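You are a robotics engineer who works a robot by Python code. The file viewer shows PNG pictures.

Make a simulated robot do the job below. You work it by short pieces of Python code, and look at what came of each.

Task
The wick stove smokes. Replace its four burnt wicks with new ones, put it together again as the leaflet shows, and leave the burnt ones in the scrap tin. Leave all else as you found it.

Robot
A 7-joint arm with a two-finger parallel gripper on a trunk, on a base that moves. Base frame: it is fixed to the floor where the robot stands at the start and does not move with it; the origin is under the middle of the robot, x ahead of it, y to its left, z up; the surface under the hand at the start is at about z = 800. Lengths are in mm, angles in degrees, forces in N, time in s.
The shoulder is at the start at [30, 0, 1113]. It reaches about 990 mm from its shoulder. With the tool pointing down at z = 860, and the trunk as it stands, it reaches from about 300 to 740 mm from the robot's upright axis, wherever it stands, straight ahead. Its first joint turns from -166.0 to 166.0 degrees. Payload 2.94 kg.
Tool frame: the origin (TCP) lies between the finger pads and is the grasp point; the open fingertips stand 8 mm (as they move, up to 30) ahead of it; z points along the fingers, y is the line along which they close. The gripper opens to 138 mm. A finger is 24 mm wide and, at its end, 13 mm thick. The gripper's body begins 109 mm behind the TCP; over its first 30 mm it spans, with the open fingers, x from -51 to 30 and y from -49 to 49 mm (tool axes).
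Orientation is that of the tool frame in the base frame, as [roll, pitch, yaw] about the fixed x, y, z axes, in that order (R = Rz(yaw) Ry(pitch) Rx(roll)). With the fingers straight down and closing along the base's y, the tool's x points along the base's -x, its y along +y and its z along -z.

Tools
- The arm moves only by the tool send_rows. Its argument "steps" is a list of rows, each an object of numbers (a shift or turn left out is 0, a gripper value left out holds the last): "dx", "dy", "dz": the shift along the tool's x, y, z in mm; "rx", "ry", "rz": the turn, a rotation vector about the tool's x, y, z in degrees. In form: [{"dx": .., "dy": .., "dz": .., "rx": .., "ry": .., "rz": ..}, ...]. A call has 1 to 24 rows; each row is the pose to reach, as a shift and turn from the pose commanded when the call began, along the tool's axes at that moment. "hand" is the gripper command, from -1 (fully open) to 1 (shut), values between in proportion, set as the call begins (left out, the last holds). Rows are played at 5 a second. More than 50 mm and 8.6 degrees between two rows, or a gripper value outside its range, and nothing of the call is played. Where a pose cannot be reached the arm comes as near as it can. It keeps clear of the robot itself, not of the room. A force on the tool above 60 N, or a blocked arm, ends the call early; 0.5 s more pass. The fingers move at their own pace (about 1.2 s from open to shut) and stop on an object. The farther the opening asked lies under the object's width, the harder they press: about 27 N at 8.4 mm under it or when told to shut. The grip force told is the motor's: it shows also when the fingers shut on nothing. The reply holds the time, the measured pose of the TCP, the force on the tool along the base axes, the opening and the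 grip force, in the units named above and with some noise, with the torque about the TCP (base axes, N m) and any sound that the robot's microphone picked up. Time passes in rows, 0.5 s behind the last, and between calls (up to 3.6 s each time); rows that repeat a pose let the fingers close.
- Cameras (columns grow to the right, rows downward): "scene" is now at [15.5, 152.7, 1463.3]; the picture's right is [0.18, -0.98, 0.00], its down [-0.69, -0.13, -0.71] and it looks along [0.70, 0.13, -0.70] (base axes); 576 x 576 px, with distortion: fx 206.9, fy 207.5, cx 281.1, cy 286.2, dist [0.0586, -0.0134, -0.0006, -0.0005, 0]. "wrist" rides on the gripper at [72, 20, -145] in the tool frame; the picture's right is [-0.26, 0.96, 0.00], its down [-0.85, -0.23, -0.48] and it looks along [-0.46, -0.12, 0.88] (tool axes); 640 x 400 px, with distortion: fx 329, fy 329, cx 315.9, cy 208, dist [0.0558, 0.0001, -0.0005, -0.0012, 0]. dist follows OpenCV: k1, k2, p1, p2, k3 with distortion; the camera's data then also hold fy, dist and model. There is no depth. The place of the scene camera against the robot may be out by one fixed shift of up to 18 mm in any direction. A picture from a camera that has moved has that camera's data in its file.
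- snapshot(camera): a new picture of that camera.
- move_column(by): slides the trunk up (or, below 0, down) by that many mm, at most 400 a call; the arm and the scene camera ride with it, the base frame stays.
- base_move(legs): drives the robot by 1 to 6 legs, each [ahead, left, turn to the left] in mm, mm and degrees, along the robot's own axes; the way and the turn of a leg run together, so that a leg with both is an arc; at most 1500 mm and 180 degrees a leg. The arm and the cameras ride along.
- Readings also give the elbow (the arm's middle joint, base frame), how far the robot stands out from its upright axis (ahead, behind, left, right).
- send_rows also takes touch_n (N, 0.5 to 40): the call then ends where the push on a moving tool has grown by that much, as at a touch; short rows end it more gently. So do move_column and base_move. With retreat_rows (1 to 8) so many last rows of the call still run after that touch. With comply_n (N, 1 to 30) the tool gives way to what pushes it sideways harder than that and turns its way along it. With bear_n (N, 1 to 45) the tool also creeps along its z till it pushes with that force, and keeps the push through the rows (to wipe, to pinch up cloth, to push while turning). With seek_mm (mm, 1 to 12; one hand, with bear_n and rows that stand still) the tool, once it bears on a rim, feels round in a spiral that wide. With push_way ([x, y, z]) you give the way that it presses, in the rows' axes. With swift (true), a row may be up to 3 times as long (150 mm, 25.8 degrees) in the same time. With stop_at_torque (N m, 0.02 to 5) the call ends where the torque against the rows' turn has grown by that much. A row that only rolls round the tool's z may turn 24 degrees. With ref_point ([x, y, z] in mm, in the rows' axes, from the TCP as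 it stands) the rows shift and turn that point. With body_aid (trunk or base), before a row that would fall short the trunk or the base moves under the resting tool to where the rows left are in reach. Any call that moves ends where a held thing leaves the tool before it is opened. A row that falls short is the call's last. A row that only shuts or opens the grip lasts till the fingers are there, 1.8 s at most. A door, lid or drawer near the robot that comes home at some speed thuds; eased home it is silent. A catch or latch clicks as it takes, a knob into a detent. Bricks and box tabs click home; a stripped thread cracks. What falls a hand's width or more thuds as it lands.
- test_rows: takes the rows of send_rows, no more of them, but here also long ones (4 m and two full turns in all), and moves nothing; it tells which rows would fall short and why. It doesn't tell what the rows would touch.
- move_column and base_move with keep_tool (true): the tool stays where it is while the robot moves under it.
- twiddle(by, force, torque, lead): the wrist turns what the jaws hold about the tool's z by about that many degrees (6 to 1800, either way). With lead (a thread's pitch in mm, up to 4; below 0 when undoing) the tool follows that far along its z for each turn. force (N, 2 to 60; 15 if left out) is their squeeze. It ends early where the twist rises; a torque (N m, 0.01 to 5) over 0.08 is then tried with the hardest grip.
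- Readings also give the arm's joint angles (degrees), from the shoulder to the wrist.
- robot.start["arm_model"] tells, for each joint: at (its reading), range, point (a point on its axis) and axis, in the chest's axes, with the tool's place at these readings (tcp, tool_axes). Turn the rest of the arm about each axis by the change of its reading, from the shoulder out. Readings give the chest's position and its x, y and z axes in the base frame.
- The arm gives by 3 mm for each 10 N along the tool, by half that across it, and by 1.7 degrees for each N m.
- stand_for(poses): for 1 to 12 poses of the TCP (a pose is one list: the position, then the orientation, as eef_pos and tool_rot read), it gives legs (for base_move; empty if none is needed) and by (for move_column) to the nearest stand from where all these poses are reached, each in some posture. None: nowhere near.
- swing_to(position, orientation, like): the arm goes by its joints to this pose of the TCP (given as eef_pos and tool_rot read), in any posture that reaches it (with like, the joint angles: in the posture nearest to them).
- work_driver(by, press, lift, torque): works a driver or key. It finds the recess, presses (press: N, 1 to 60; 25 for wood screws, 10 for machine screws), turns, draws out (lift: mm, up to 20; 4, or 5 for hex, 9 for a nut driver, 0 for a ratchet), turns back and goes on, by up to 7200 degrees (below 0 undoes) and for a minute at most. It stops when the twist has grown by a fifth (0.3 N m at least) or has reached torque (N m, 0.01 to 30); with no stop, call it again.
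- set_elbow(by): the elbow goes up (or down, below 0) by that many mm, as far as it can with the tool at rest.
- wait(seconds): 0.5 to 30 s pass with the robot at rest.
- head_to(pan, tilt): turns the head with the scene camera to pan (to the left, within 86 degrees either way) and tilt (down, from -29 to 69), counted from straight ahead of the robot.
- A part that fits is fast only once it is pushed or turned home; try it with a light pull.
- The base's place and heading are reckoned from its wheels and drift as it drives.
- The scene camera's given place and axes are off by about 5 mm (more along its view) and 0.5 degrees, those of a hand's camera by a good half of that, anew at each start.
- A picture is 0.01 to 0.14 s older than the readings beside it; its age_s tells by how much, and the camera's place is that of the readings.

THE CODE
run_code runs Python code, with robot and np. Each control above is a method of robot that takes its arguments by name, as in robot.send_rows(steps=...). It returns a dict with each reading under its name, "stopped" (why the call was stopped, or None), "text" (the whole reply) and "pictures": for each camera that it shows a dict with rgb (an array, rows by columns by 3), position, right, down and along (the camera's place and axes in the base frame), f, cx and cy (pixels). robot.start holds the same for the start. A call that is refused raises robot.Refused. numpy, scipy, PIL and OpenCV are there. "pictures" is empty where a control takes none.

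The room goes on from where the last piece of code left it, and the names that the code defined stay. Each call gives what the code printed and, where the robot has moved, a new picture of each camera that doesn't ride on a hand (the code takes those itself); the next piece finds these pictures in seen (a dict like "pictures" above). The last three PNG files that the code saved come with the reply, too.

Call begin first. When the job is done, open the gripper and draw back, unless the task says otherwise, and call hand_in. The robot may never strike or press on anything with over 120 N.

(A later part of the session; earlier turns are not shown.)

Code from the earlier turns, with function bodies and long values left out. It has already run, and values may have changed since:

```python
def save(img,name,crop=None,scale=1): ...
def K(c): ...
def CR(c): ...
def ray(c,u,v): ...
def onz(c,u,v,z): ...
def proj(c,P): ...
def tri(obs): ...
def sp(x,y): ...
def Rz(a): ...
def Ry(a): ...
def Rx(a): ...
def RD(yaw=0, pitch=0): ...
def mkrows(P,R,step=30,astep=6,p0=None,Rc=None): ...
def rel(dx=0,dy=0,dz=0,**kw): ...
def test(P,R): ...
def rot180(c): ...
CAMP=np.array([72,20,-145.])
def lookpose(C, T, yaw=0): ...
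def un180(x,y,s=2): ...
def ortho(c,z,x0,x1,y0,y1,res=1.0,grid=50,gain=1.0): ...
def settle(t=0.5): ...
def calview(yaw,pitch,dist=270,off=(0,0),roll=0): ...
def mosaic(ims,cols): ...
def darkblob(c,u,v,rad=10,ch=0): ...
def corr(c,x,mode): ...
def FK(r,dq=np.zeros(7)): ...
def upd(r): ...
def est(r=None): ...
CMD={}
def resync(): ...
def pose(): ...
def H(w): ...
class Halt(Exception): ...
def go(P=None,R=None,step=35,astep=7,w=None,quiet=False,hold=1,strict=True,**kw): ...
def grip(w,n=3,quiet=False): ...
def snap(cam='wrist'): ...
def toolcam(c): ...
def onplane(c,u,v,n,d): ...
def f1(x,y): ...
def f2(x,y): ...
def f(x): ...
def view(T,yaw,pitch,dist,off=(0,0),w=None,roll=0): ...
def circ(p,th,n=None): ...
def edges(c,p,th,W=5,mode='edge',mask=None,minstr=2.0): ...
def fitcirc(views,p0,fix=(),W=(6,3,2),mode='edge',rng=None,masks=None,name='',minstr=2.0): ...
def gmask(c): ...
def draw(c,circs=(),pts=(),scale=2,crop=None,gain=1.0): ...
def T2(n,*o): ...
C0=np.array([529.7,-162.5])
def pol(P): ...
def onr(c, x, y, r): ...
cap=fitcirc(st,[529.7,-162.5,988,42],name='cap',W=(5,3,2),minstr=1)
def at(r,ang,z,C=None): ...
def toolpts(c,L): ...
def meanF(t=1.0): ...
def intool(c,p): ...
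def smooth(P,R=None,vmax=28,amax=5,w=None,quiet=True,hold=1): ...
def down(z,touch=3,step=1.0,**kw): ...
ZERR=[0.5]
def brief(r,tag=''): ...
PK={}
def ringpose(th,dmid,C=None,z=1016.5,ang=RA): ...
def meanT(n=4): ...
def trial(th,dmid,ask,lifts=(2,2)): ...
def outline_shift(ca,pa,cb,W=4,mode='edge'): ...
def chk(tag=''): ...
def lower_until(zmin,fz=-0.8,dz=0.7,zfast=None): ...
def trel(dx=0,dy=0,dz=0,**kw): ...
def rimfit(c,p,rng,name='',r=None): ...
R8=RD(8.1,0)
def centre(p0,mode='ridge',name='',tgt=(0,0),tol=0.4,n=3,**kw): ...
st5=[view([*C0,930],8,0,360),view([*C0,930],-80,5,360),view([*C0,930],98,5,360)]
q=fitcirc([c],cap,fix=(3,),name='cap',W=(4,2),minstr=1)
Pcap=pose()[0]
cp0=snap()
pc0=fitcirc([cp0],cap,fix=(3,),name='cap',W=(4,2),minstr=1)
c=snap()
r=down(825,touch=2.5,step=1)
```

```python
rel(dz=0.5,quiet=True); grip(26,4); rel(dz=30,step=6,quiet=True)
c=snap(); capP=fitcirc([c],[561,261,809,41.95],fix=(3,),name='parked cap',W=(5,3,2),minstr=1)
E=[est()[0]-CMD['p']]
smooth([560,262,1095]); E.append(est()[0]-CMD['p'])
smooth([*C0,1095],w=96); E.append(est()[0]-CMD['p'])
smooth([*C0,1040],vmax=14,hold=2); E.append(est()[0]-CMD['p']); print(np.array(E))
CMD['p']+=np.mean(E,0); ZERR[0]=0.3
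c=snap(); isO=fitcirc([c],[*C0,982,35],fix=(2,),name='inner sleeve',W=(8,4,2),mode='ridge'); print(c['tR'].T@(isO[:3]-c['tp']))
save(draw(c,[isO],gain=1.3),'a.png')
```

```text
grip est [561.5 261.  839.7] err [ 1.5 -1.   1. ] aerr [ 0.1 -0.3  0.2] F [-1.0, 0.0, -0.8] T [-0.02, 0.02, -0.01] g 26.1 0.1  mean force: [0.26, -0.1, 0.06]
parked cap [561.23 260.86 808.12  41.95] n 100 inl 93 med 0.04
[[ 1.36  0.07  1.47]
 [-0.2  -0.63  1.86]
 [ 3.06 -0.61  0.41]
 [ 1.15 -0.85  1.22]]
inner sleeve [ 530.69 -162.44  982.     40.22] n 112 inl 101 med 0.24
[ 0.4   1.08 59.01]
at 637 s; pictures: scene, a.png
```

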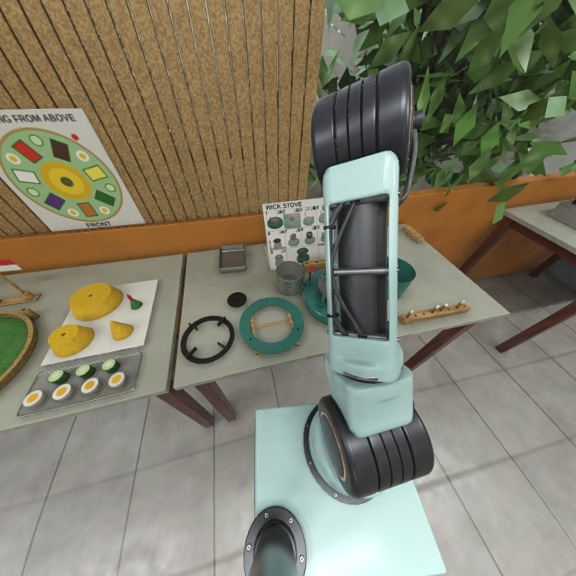

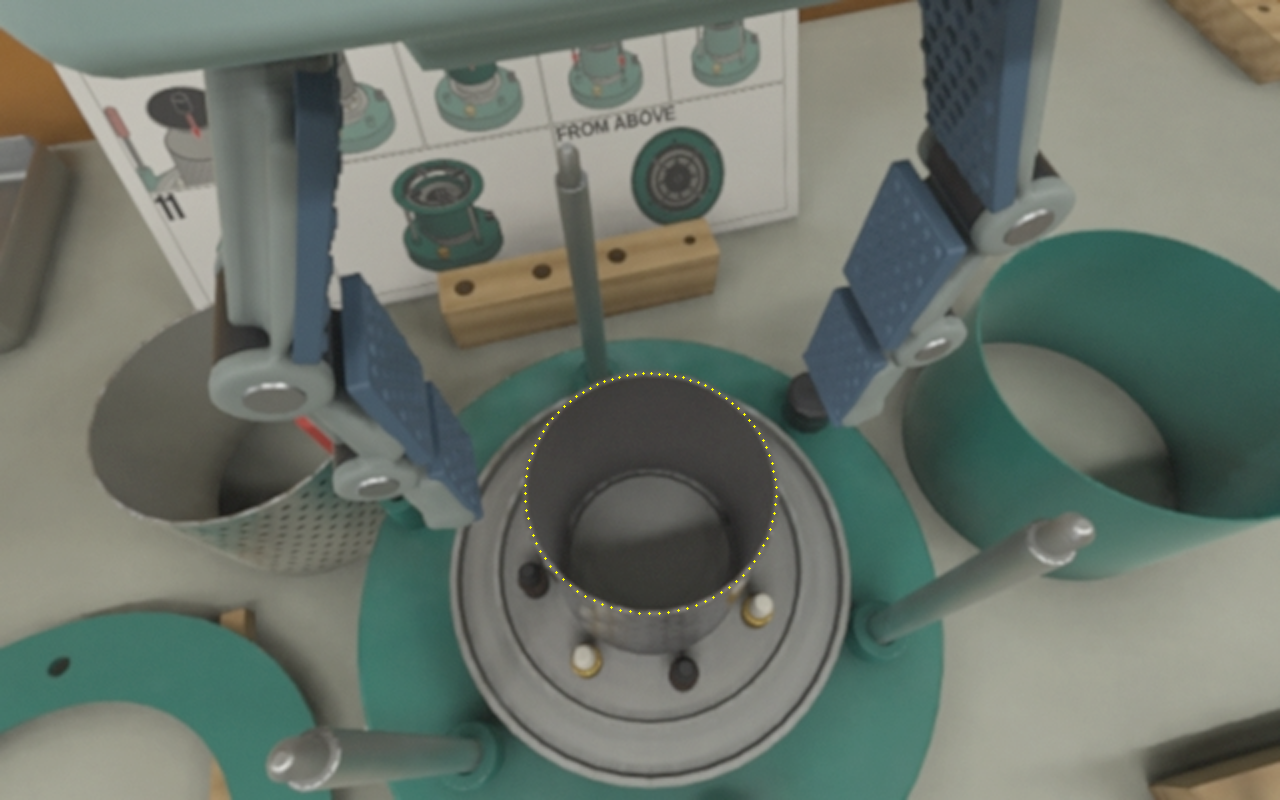

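```python
isO[3]=40.0
trel(0.4,1.0,0,quiet=True)
r=down(986,touch=3,step=3)
c,q,t=centre(isO,name='inner',n=2,tol=0.6); Pis=pose()[0]; print(Pis,est()[0])
grip(85,3); grip(0,6); print(meanT(2))
is0=snap(); pis0=fitcirc([is0],isO,fix=(3,),name='inner',mode='ridge',W=(3,2)); print(is0['tR'].T@(pis0[:3]-is0['tp']))
rel(dz=8,step=1,touch_n=6,hold=2); print(meanT(2))
rel(dz=40,step=3,touch_n=3,hold=2)
c=snap(); print(np.round(outline_shift(is0,pis0,c,mode='ridge')[::4,1],1))
save(draw(is0,[pis0],gain=1.3),'a.png');save(draw(c,gain=1.3),'b.png')
```

```text
inner [ 530.73 -161.93  982.91   40.  ] n 113 inl 113 med 0.2
   in tool [1.44 1.15 3.34]
inner [ 530.95 -162.37  983.18   40.  ] n 113 inl 112 med 0.19
   in tool [-0.5  -0.29  3.24]
[ 528.92 -161.14  986.  ] [ 530.41 -161.85  986.3 ]
grip est [ 530.8 -161.9  986.6] err [ 1.9 -0.8  0.6] aerr [ 0.1 -0.4  0.3] F [-0.1, 1.5, 0.8] T [-0.02, 0.04, 0.0] g 84.6 0.1  mean force: [0.06, 0.02, 0.06]
grip est [ 530.8 -162.   986.7] err [ 1.9 -0.8  0.7] aerr [ 0.1 -0.4  0.3] F [0.1, 0.1, -0.2] T [0.0, -0.02, -0.01] g 81.2 26.5  mean force: [-0.04, 0.13, 0.02]
(array([-0.15, -0.5 ,  0.35]), array([-0.02,  0.01,  0.03]))
inner [ 531.16 -161.92  983.29   40.  ] n 113 inl 113 med 0.22
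[-0.44  0.31  3.46]
go est [ 530.3 -162.4  994.2] err [ 1.4 -1.3  0.2] aerr [ 0.1 -0.4  0.2] F [0.9, 1.3, -0.8] T [-0.01, 0.01, 0.03] g 81.2 26.9  mean force: [-0.06, -0.19, -1.44]
(array([-0.85, -0.1 , -1.7 ]), array([ 0.01, -0.03, -0.02]))
go est [ 530.  -162.2 1034.7] err [ 1.  -1.   0.7] aerr [ 0.2 -0.5  0.1] F [0.0, 0.3, -1.9] T [-0.04, -0.02, -0.03] g 81.2 27.4  mean force: [-0.14, 0.08, -1.43]
[ 0.   0.   0.  -0.2  0.   0.   0.7  0.   0.   0.   0.   0.   0.   0.   0.   0.2  0.7  0.   1.8  0.   0.   0.5  0.  -0.5  2.   3.   0.   0.   0. ]
at 653 s; pictures: scene, a.png, b.png
```

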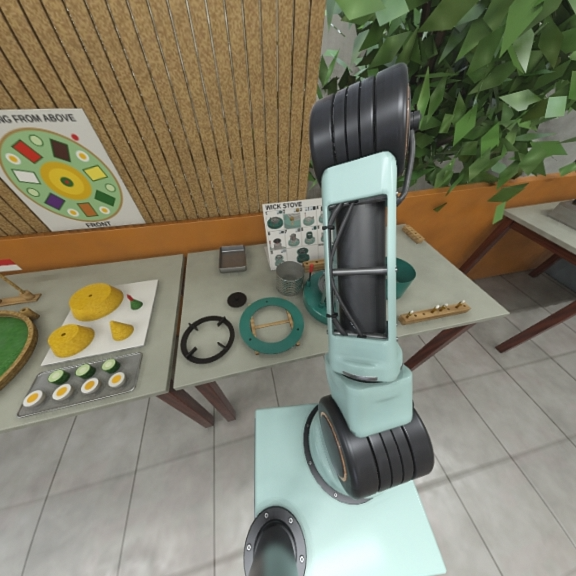

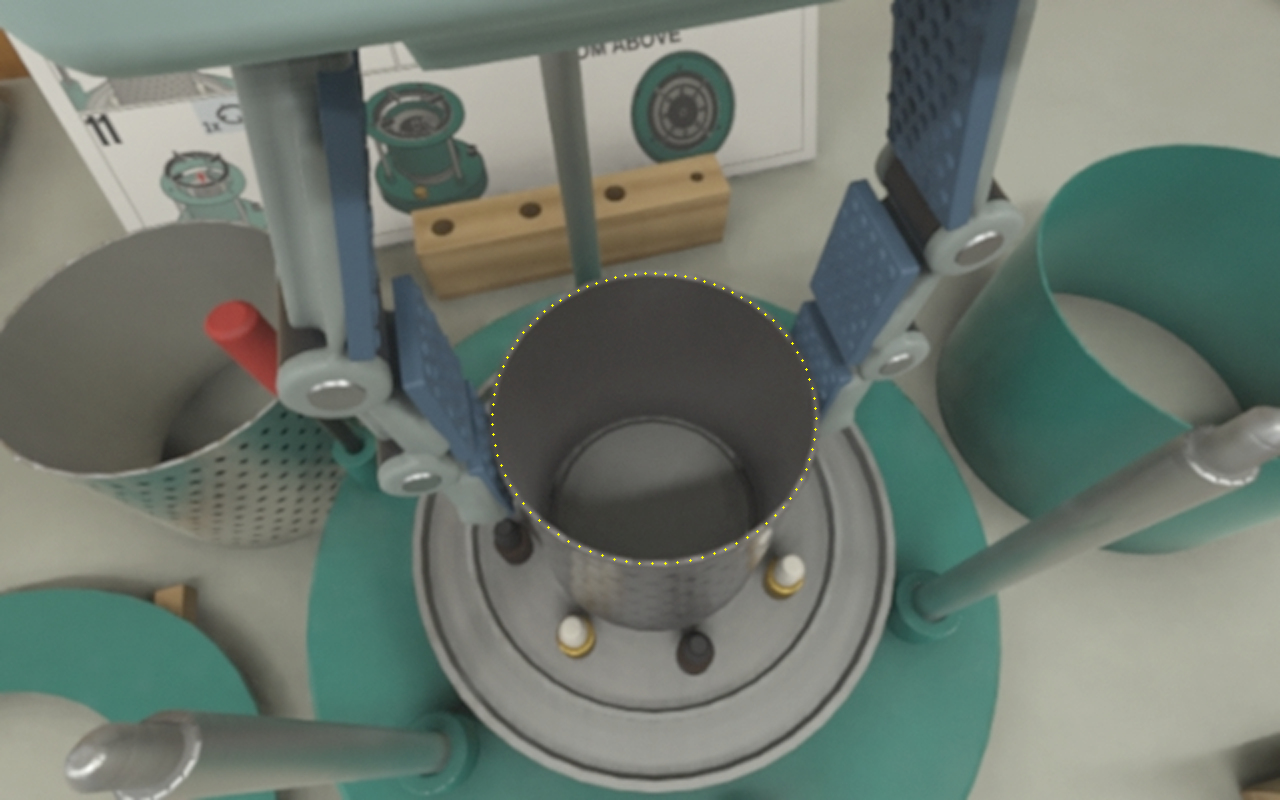

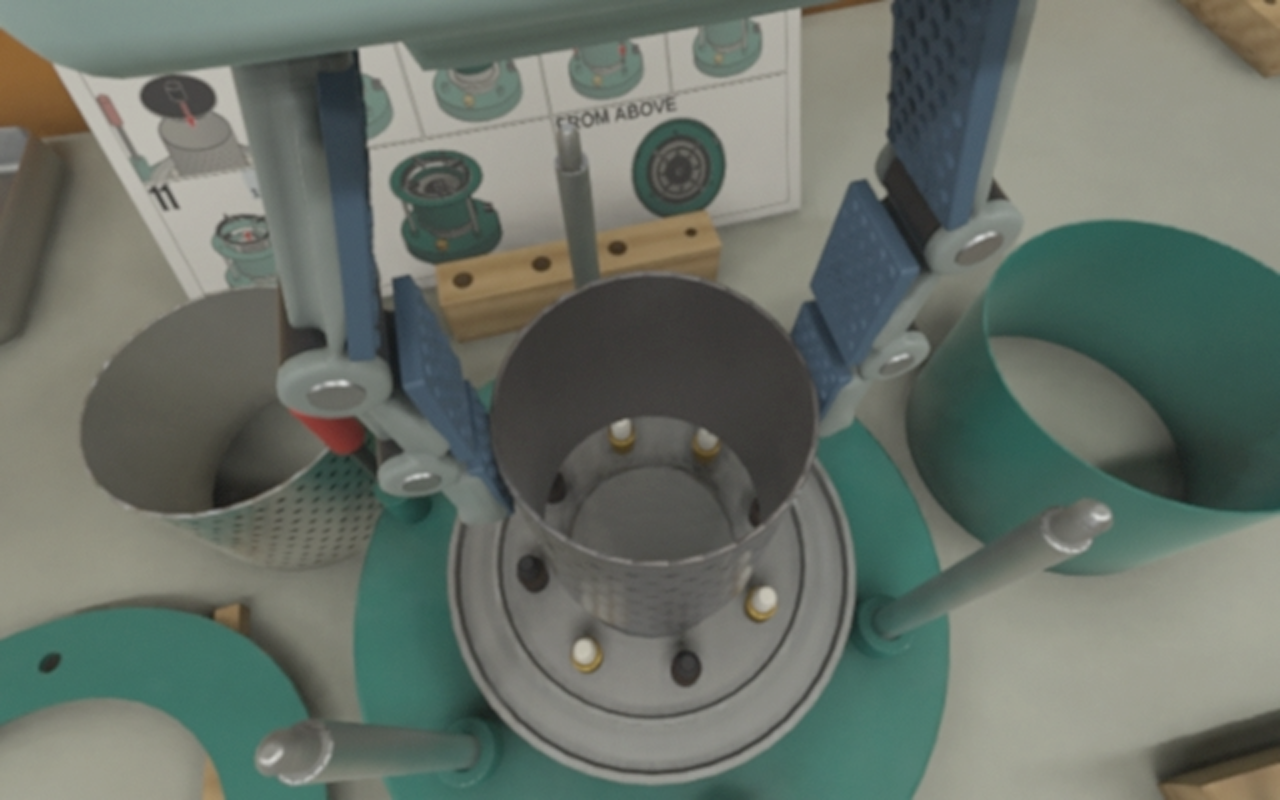

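```python
smooth(pose()[0]+[0,0,105],vmax=16)
smooth([634,175,1139],vmax=22)
smooth([634,175,950],vmax=20)
go([634,175,902],step=5,touch_n=3,quiet=True)
c=snap(); save(draw(c,gain=1.3),'a.png')
lower_until(886,fz=0.0,dz=0.8,zfast=895.5)
PK['is']=pose()[0]; print(PK['is'])
grip(96,4); rel(dz=40,step=8,quiet=True)
c=snap(); isP=fitcirc([c],[635,175,888,40],fix=(3,),name='parked inner',mode='ridge',W=(5,3,2))
smooth(pose()[0]+[0,0,150],w=138.2)
wv=[view([*C0,905],8,0,335),view([*C0,905],-80,5,345),view([*C0,905],98,5,345),view([*C0,905],8,-22,320)]
for c,n in zip([wv[0],wv[3]],'bc'): save(draw(c,gain=1.3,scale=5,crop=(200,90,440,310)),n+'.png'); print(c['tp'])
```

```text
894.7 895.1 [ 0.15 -0.25 -1.25] [-0.01  0.   -0.01]
893.9 894.0 [-0.05 -0.15 -0.9 ] [-0.01  0.01  0.01]
893.1 893.1 [ 0.25 -0.65 -1.25] [ 0.01  0.01 -0.01]
892.3 892.3 [ 0.15  0.05 -1.35] [ 0.01 -0.01  0.  ]
891.5 892.0 [ 0.2 -0.1  0.5] [ 0.02 -0.01 -0.03]
[634.  175.  891.5]
grip est [634.6 175.2 892. ] err [0.6 0.2 0.5] aerr [ 0.1 -0.3  0.2] F [0.3, 0.1, -0.2] T [0.0, -0.01, -0.02] g 95.8 0.1  mean force: [0.04, 0.12, 0.19]
parked inner [634.43 175.43 892.68  40.  ] n 108 inl 77 med 0.4
[ 444.91 -153.94 1055.1 ]
[ 508.31 -146.4  1058.64]
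at 698 s; pictures: scene, a.png, b.png, c.png
```

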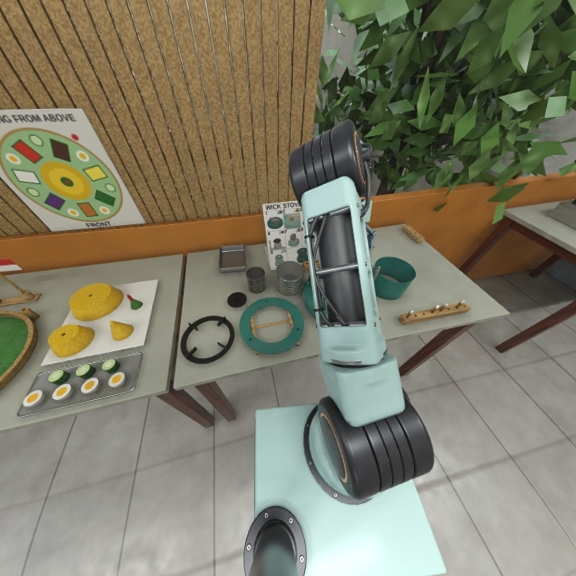

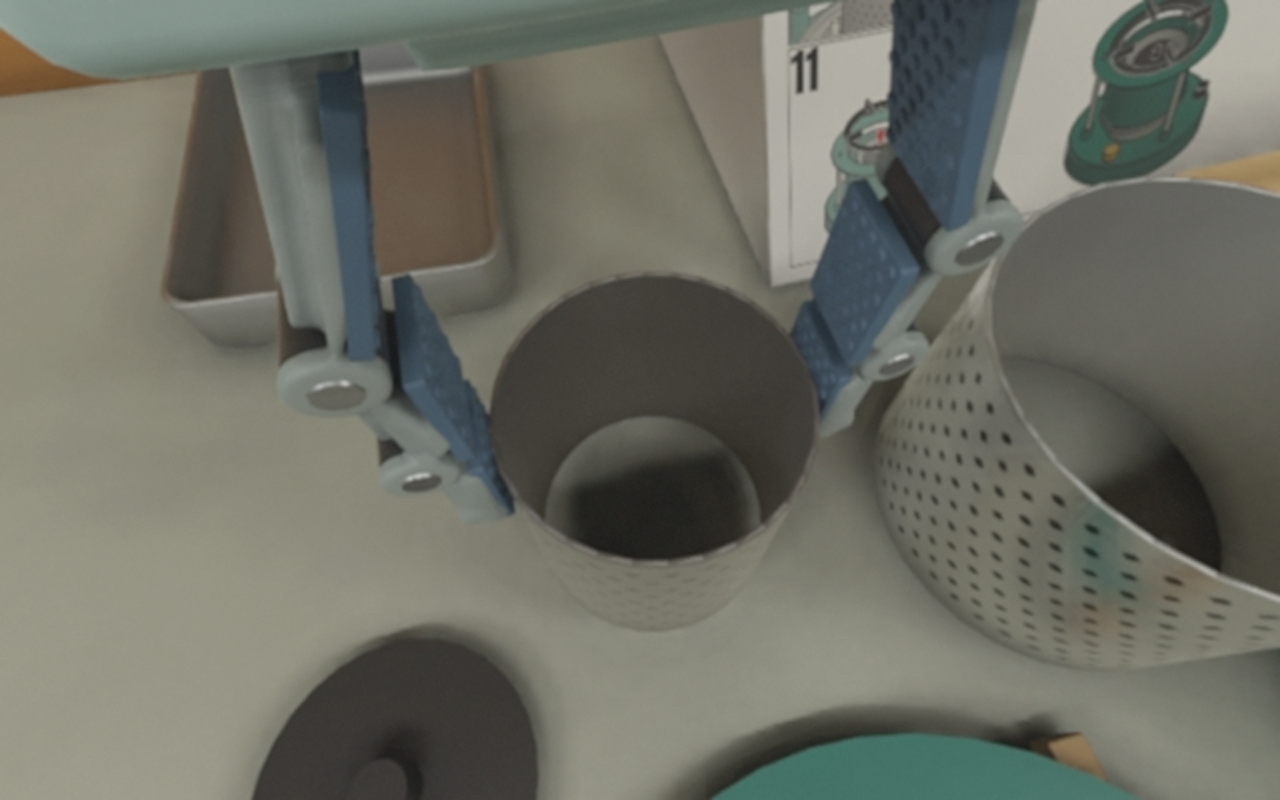

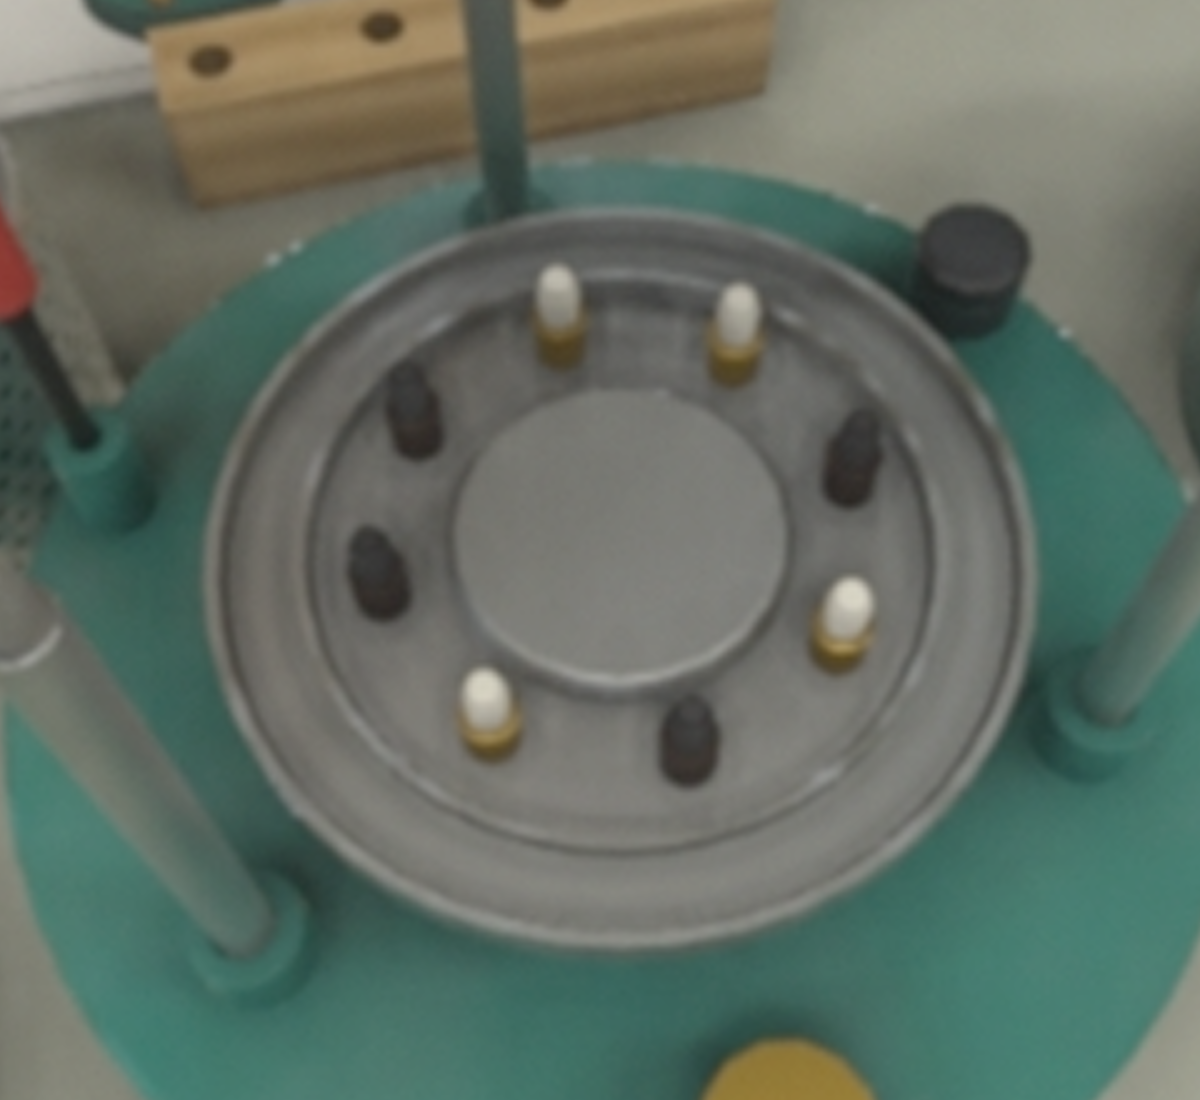

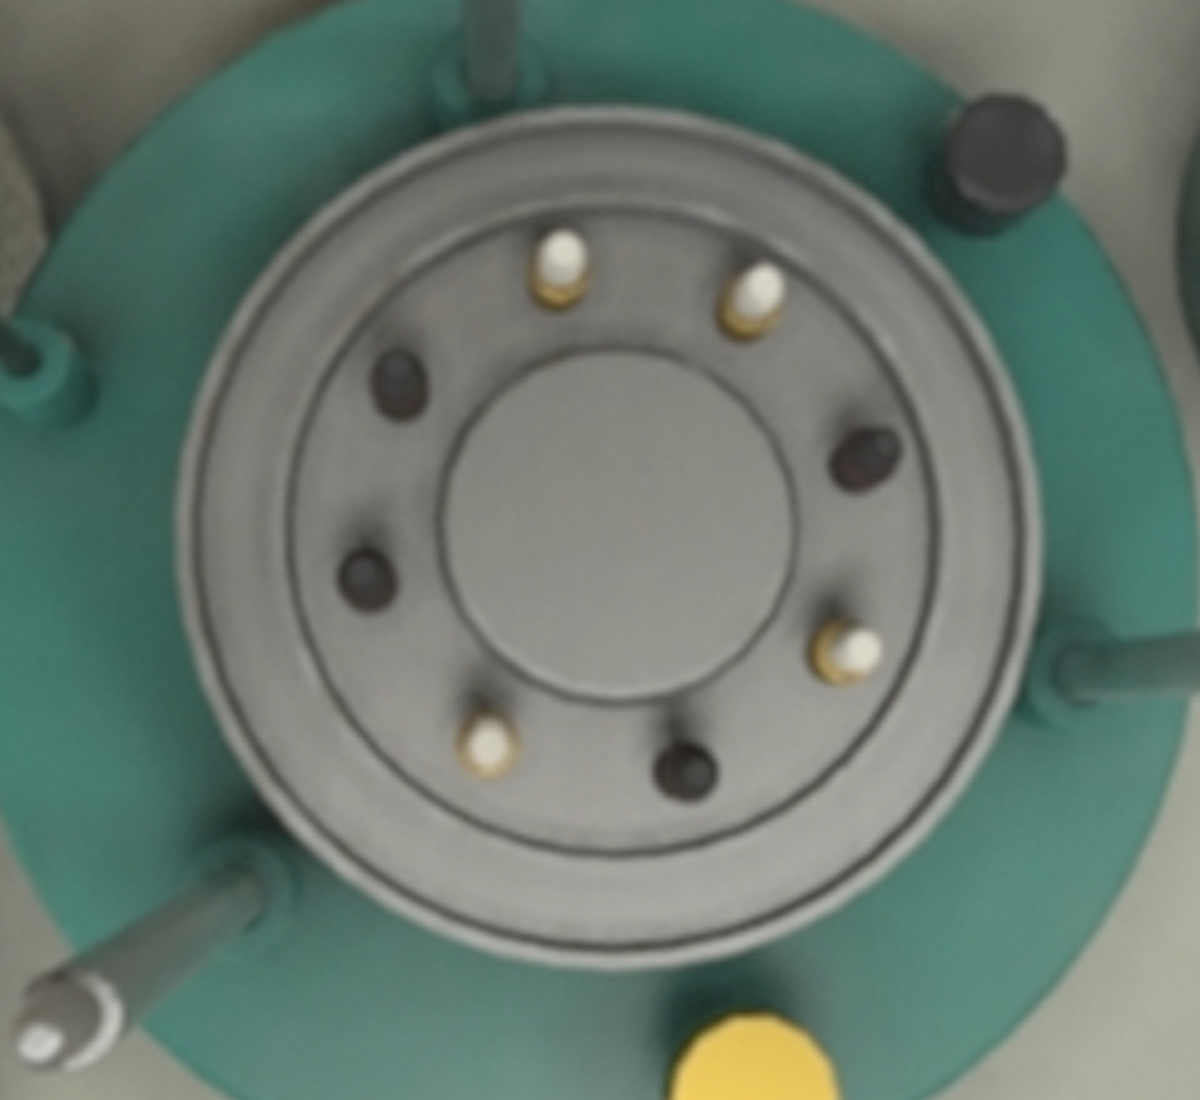

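```python
def cz(c,x,y,scale,crop): return (c,(crop[0]+(x+.5)/scale-.5+.25)*2,(crop[1]+(y+.5)/scale-.5+.25)*2)
cr=(200,90,440,310)
lip=fitcirc(wv,[*C0,898,83.8],name='lip',W=(4,2),mode='ridge')
boss=fitcirc(wv,[*C0,899,35.5],name='boss',W=(4,2))
ims=[]
for c in wv:
    pts_=[at(49,8.1+45*k,z) for k in range(8) for z in (893,921)]
    ims.append(draw(c,[],pts_,gain=1.3,scale=4,crop=(240,130,410,280)))
save(mosaic(ims,2),'a.png')
```

```text
lip [ 529.   -162.51  897.53   83.74] n 477 inl 465 med 0.25
boss [ 528.53 -162.41  898.77   33.95] n 480 inl 447 med 0.26
at 698 s; pictures: a.png
```

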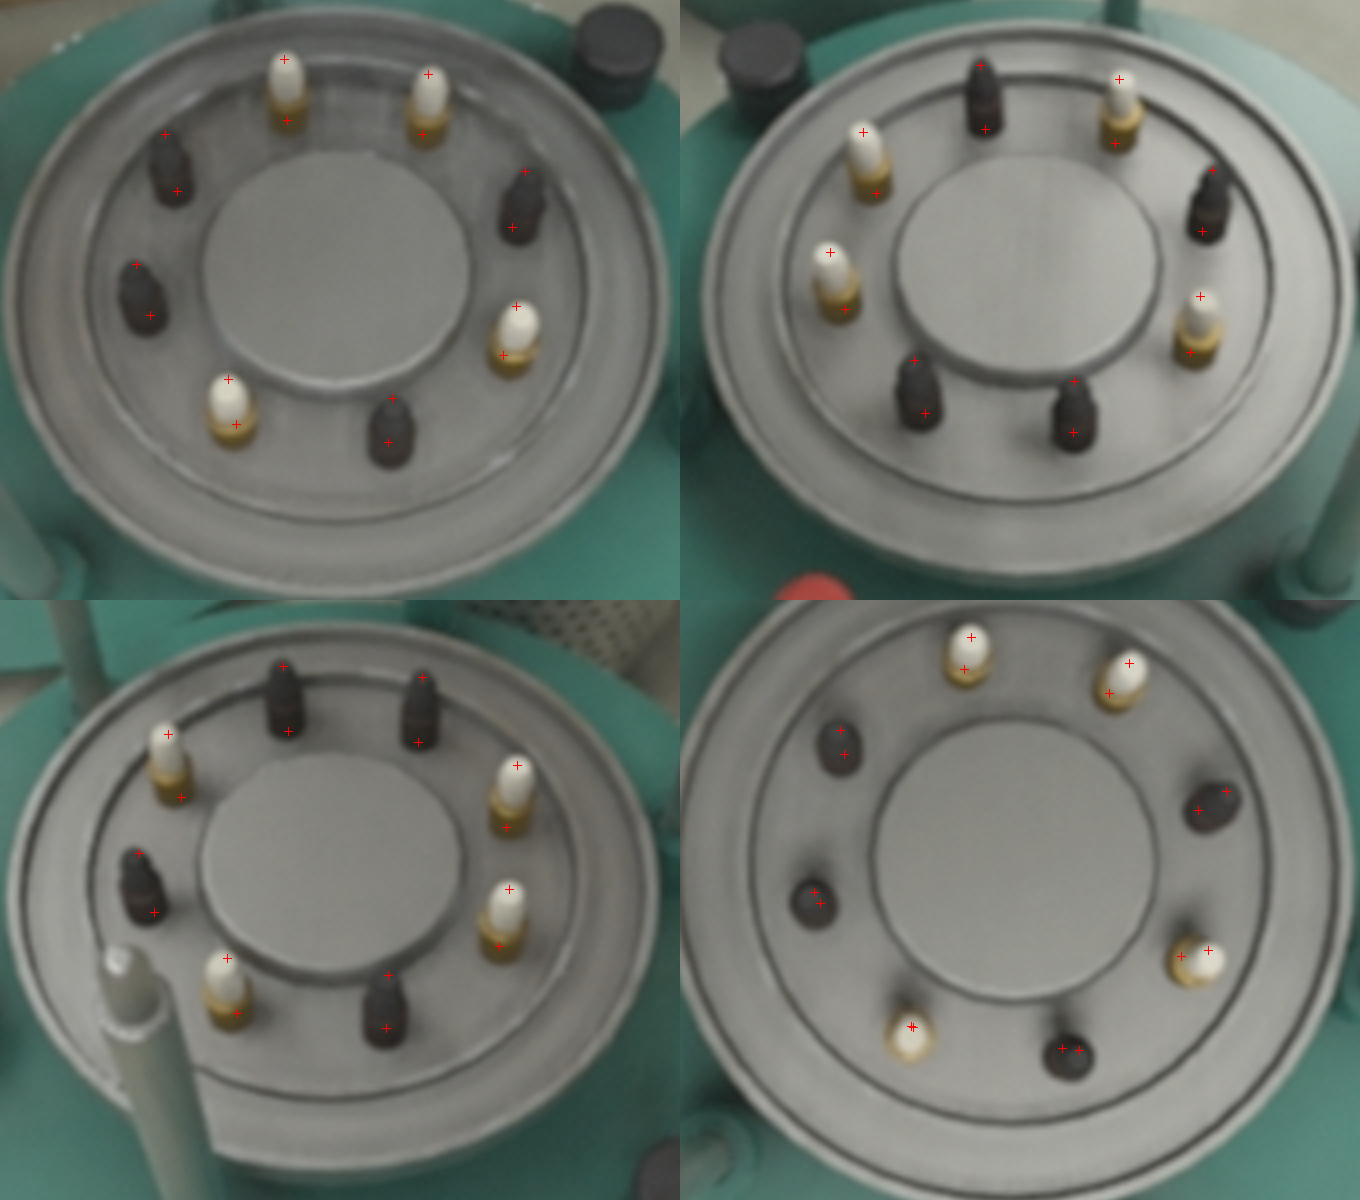

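```python
smooth([500,-100,1100],R8)
smooth([600,260,1060],RD(18,15))
tv=[view([822,295,810],15,20,330),view([822,295,810],-25,25,330)]
for c,n in zip(tv,'ab'): save(draw(c,gain=1.2),n+'.png'); print(c['tp'])
```

```text
[695.89 282.19 919.99]
[709.29 369.1  908.64]
at 707 s; pictures: scene, a.png, b.png
```

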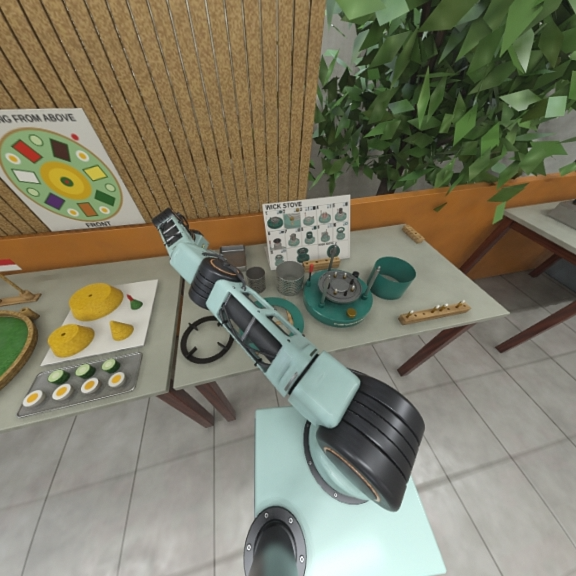

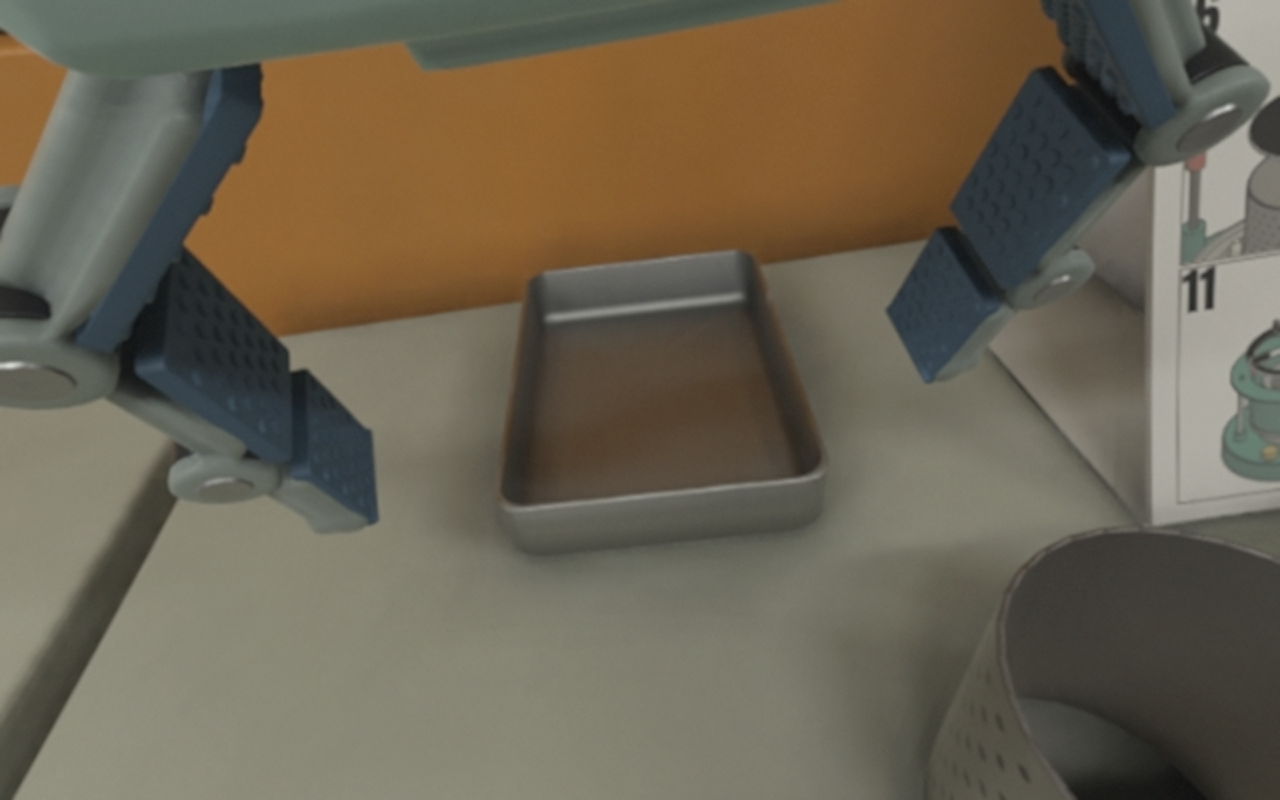

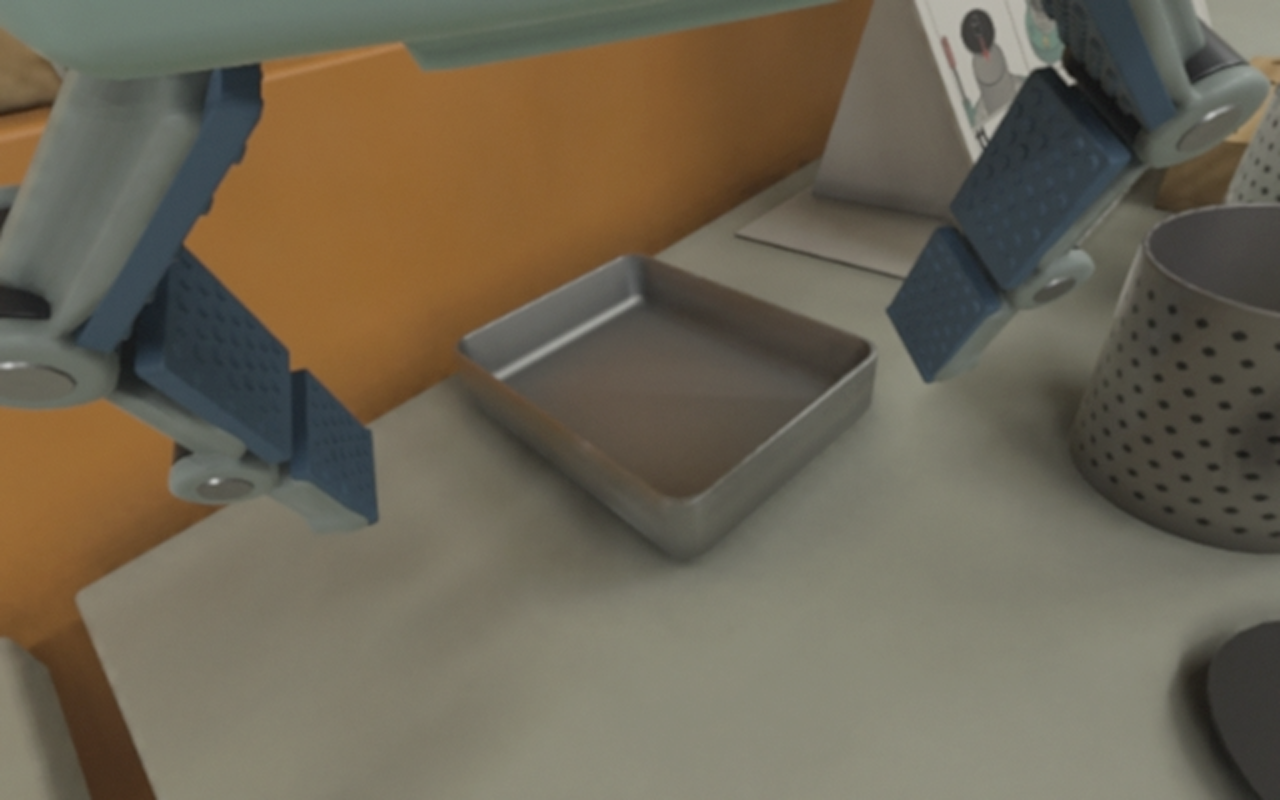

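```python
a,b=tv
tc_=[T2('nearL',(a,505,504),(b,684,500)),T2('nearR',(a,821,469),(b,875,349)),T2('farL',(a,533,276),(b,461,347)),T2('farR',(a,748,252),(b,634,255))]
TIN=np.mean(tc_,0); print(TIN)
for pit in (35,45): 
    R=RD(12,pit); P=np.array([850,292,806])-R[:,2]*65; print(P,P+R@CAMP,end=' '); test(P,R)
smooth([640,340,1080],RD(0,10))
CB=np.array([529.3,-162.5])
def wpos(k,z): return at(50,8.1+45*k,z,CB)
smooth(wpos(4,1085),R8,w=22)
smooth(wpos(4,965),R8,vmax=12,hold=2,quiet=False)
c=snap(); lip=fitcirc([c],lip,fix=(3,),name='lip',W=(4,2),mode='ridge')
save(draw(c,[lip],[wpos(k,z) for k in range(8) for z in (892,906)],gain=1.3),'a.png')
```

```text
nearL [733.1 346.3 835. ] 0.5
nearR [742.  226.9 833.9] 0.5
farL [889.7 357.3 835.2] 0.7
farR [901.4 237.4 833.7] 0.1
[816.55 291.94 834.44]
[813.53 284.25 859.24] [670.33 274.26 936.72] every row is in reach
[805.04 282.44 851.96] [650.8  270.1  903.58] every row is in reach
smooth est [ 480.4 -171.   964.1] err [ 0.6 -1.4 -0.9] aerr [ 0.  -0.2  0.2] F [-0.3, -0.9, 0.2] T [0.0, -0.02, 0.04] g 21.6 0.1  mean force: [0.06, -0.26, -0.3]
lip [ 530.11 -162.83  897.15   83.74] n 101 inl 92 med 0.25
at 721 s; pictures: scene, a.png
```

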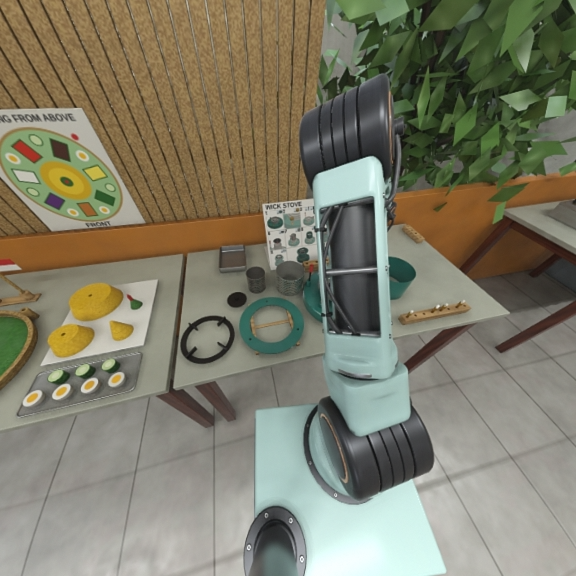

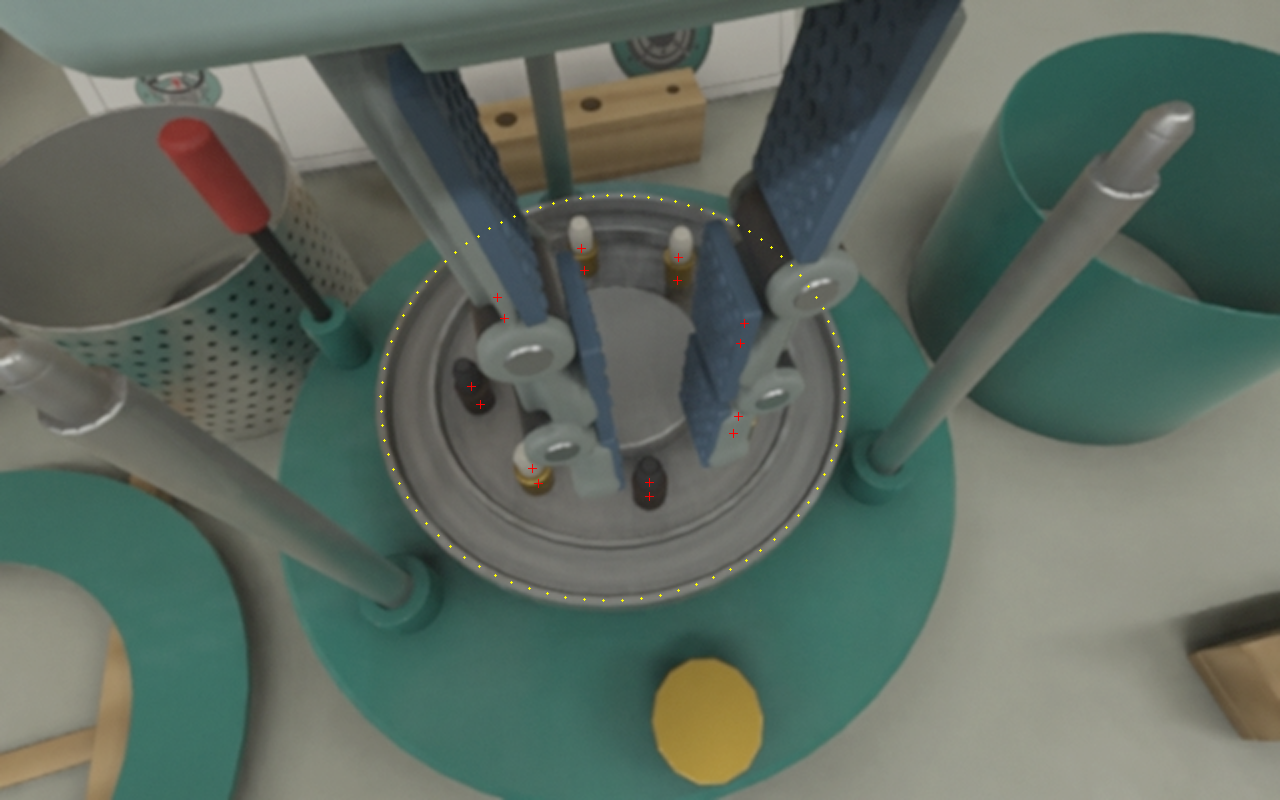

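```python
def burner(c,show=False):
    q=fitcirc([c],lip0,fix=(3,),name='lip',W=(4,2),mode='ridge'); return q
lip0=np.array([*CB,897.5,83.74])
def wick_in_tool(c,k,z=900):
    q=burner(c); P=at(50,8.1+45*k,z+q[2]-897.5,q[:2]); return c['tR'].T@(P-c['tp']),q
t,q=wick_in_tool(c,4); print(t)
trel(t[0],t[1],0,quiet=True,w=19)
r=down(940,touch=2.5,step=3)
c=snap(); t,q=wick_in_tool(c,4); print(t)
r=down(926,touch=2.5,step=0.7); brief(r)
c=snap(); t,q=wick_in_tool(c,4); print(t)
save(draw(c,[],[at(50,8.1+45*k,z+q[2]-897.5,q[:2]) for k in range(8) for z in (892,906)],gain=1.5,scale=5,crop=(220,130,440,310)),'a.png')
```

```text
lip [ 530.14 -162.87  897.15   83.74] n 99 inl 91 med 0.25
[-0.02  1.06 64.46]
lip [ 530.64 -162.84  897.65   83.74] n 96 inl 84 med 0.24
[-0.53 -0.07 39.19]
 est [ 480.1 -170.1  926. ] err [ 0.4 -1.6 -0. ] aerr [ 0.  -0.3  0.1] F [0.7, -0.2, 1.0] T [-0.02, -0.03, 0.0] g 19.3 0.1  
lip [ 531.   -163.35  897.55   83.74] n 97 inl 90 med 0.23
[-1.18 -0.25 25.62]
at 728 s; pictures: scene, a.png
```

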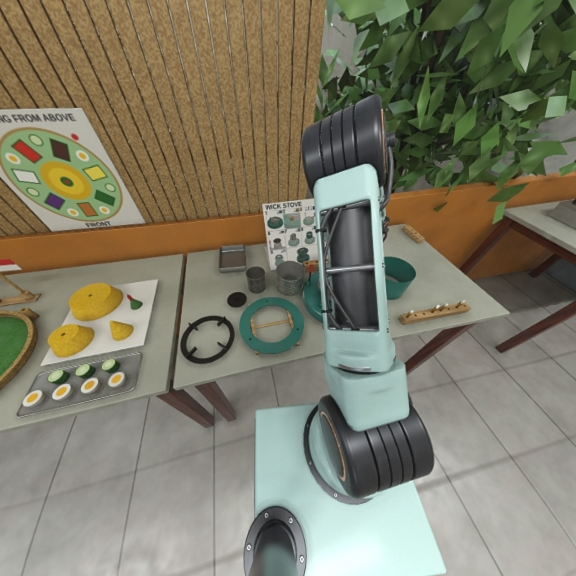

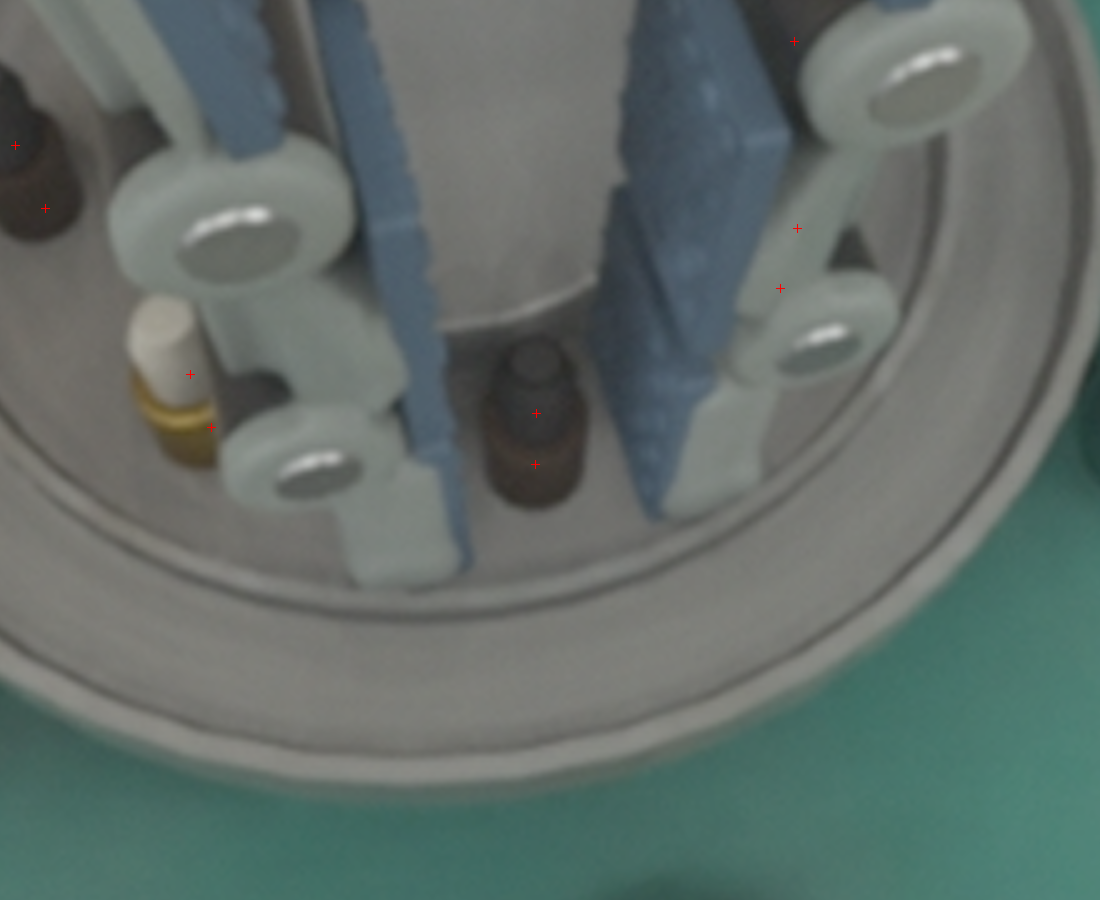

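```python
WP={4:pose()[0]}
grip(0,5); print(meanT(2))
wk0=snap()
rel(dz=3,step=0.5,touch_n=12,hold=2); print(meanT(2))
rel(dz=12,step=1,touch_n=12,hold=2); print(meanT(2))
c1=snap()
rel(dz=45,step=3,touch_n=6,hold=2)
c=snap()
cr=(250,150,400,290)
save(np.hstack([draw(x,gain=1.5,scale=3,crop=cr) for x in (wk0,c1,c)]),'a.png')
```

```text
grip est [ 480.1 -170.1  926. ] err [ 0.4 -1.6 -0. ] aerr [ 0.  -0.3  0.1] F [0.7, -0.6, -0.3] T [0.0, -0.01, 0.01] g 12.3 27.1  mean force: [0.14, 0.15, 0.04]
(array([-0.05, -0.05,  0.3 ]), array([ 0.01,  0.  , -0.01]))
go est [ 480.7 -169.7  929.2] err [ 1.1 -1.2  0.2] aerr [ 0.  -0.1  0.1] F [-1.8, -0.3, 0.0] T [0.0, 0.07, 0.01] g 12.3 26.5  mean force: [-1.52, -0.22, -0.01]
(array([-2.65, -0.35, -0.35]), array([-0.01,  0.08, -0.02]))
go est [ 479.3 -169.9  939.5] err [-0.4 -1.4 -1.5] aerr [ 0.1 -0.3  0.3] F [-0.1, 0.0, -0.3] T [0.02, 0.01, 0.05] g 12.3 27.0  mean force: [0.05, -0.7, 0.34]
(array([-0.4 ,  1.1 , -0.15]), array([-0.  ,  0.  , -0.03]))
go est [ 480.3 -169.7  984.7] err [ 0.6 -1.2 -1.3] aerr [ 0.1 -0.4  0.3] F [0.6, -0.3, 0.1] T [0.02, -0.03, 0.0] g 12.3 26.5  mean force: [0.08, 0.41, -0.16]
at 742 s; pictures: scene, a.png
```

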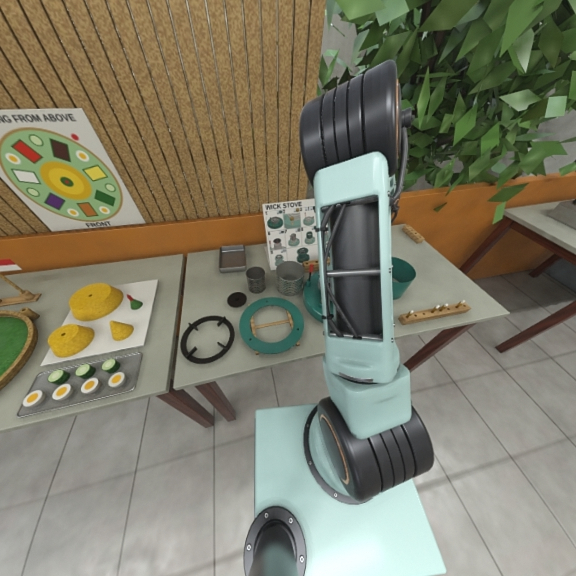

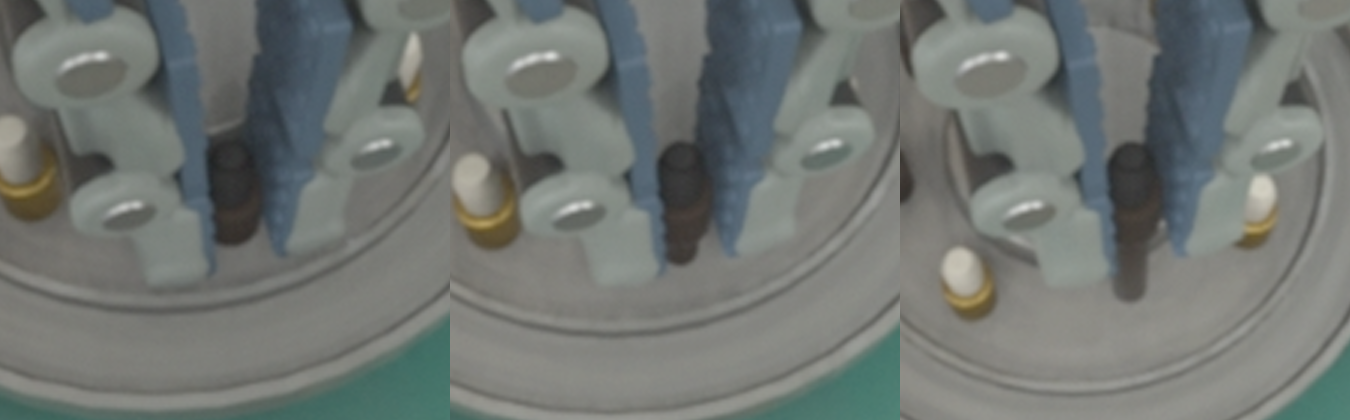

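```python
tc=toolcam(c)
print('stem end',onplane(tc,639-326.5,399-249.7,[1,0,0],2.8),' collar bottom',onplane(toolcam(wk0),639-327.5,399-231,[1,0,0],4.8))
save(draw(c,[],[wpos(4,892)],gain=1.3,scale=5,crop=(220,150,440,330)),'a.png')
rel(dz=60,step=15,quiet=True); c=snap()
save(draw(c,[],[],gain=1.3,scale=5,crop=(220,150,440,330)),'b.png')
print(un180(0,0),639-proj(c,wpos(4,892))[0][0],399-proj(c,wpos(4,892))[0][1])
```

```text
stem end [ 2.8   0.49 70.87]  collar bottom [ 4.8   0.9  31.74]
(639.25, 399.25) 324.84561592686913 276.37380819260676
at 743 s; pictures: scene, a.png, b.png
```

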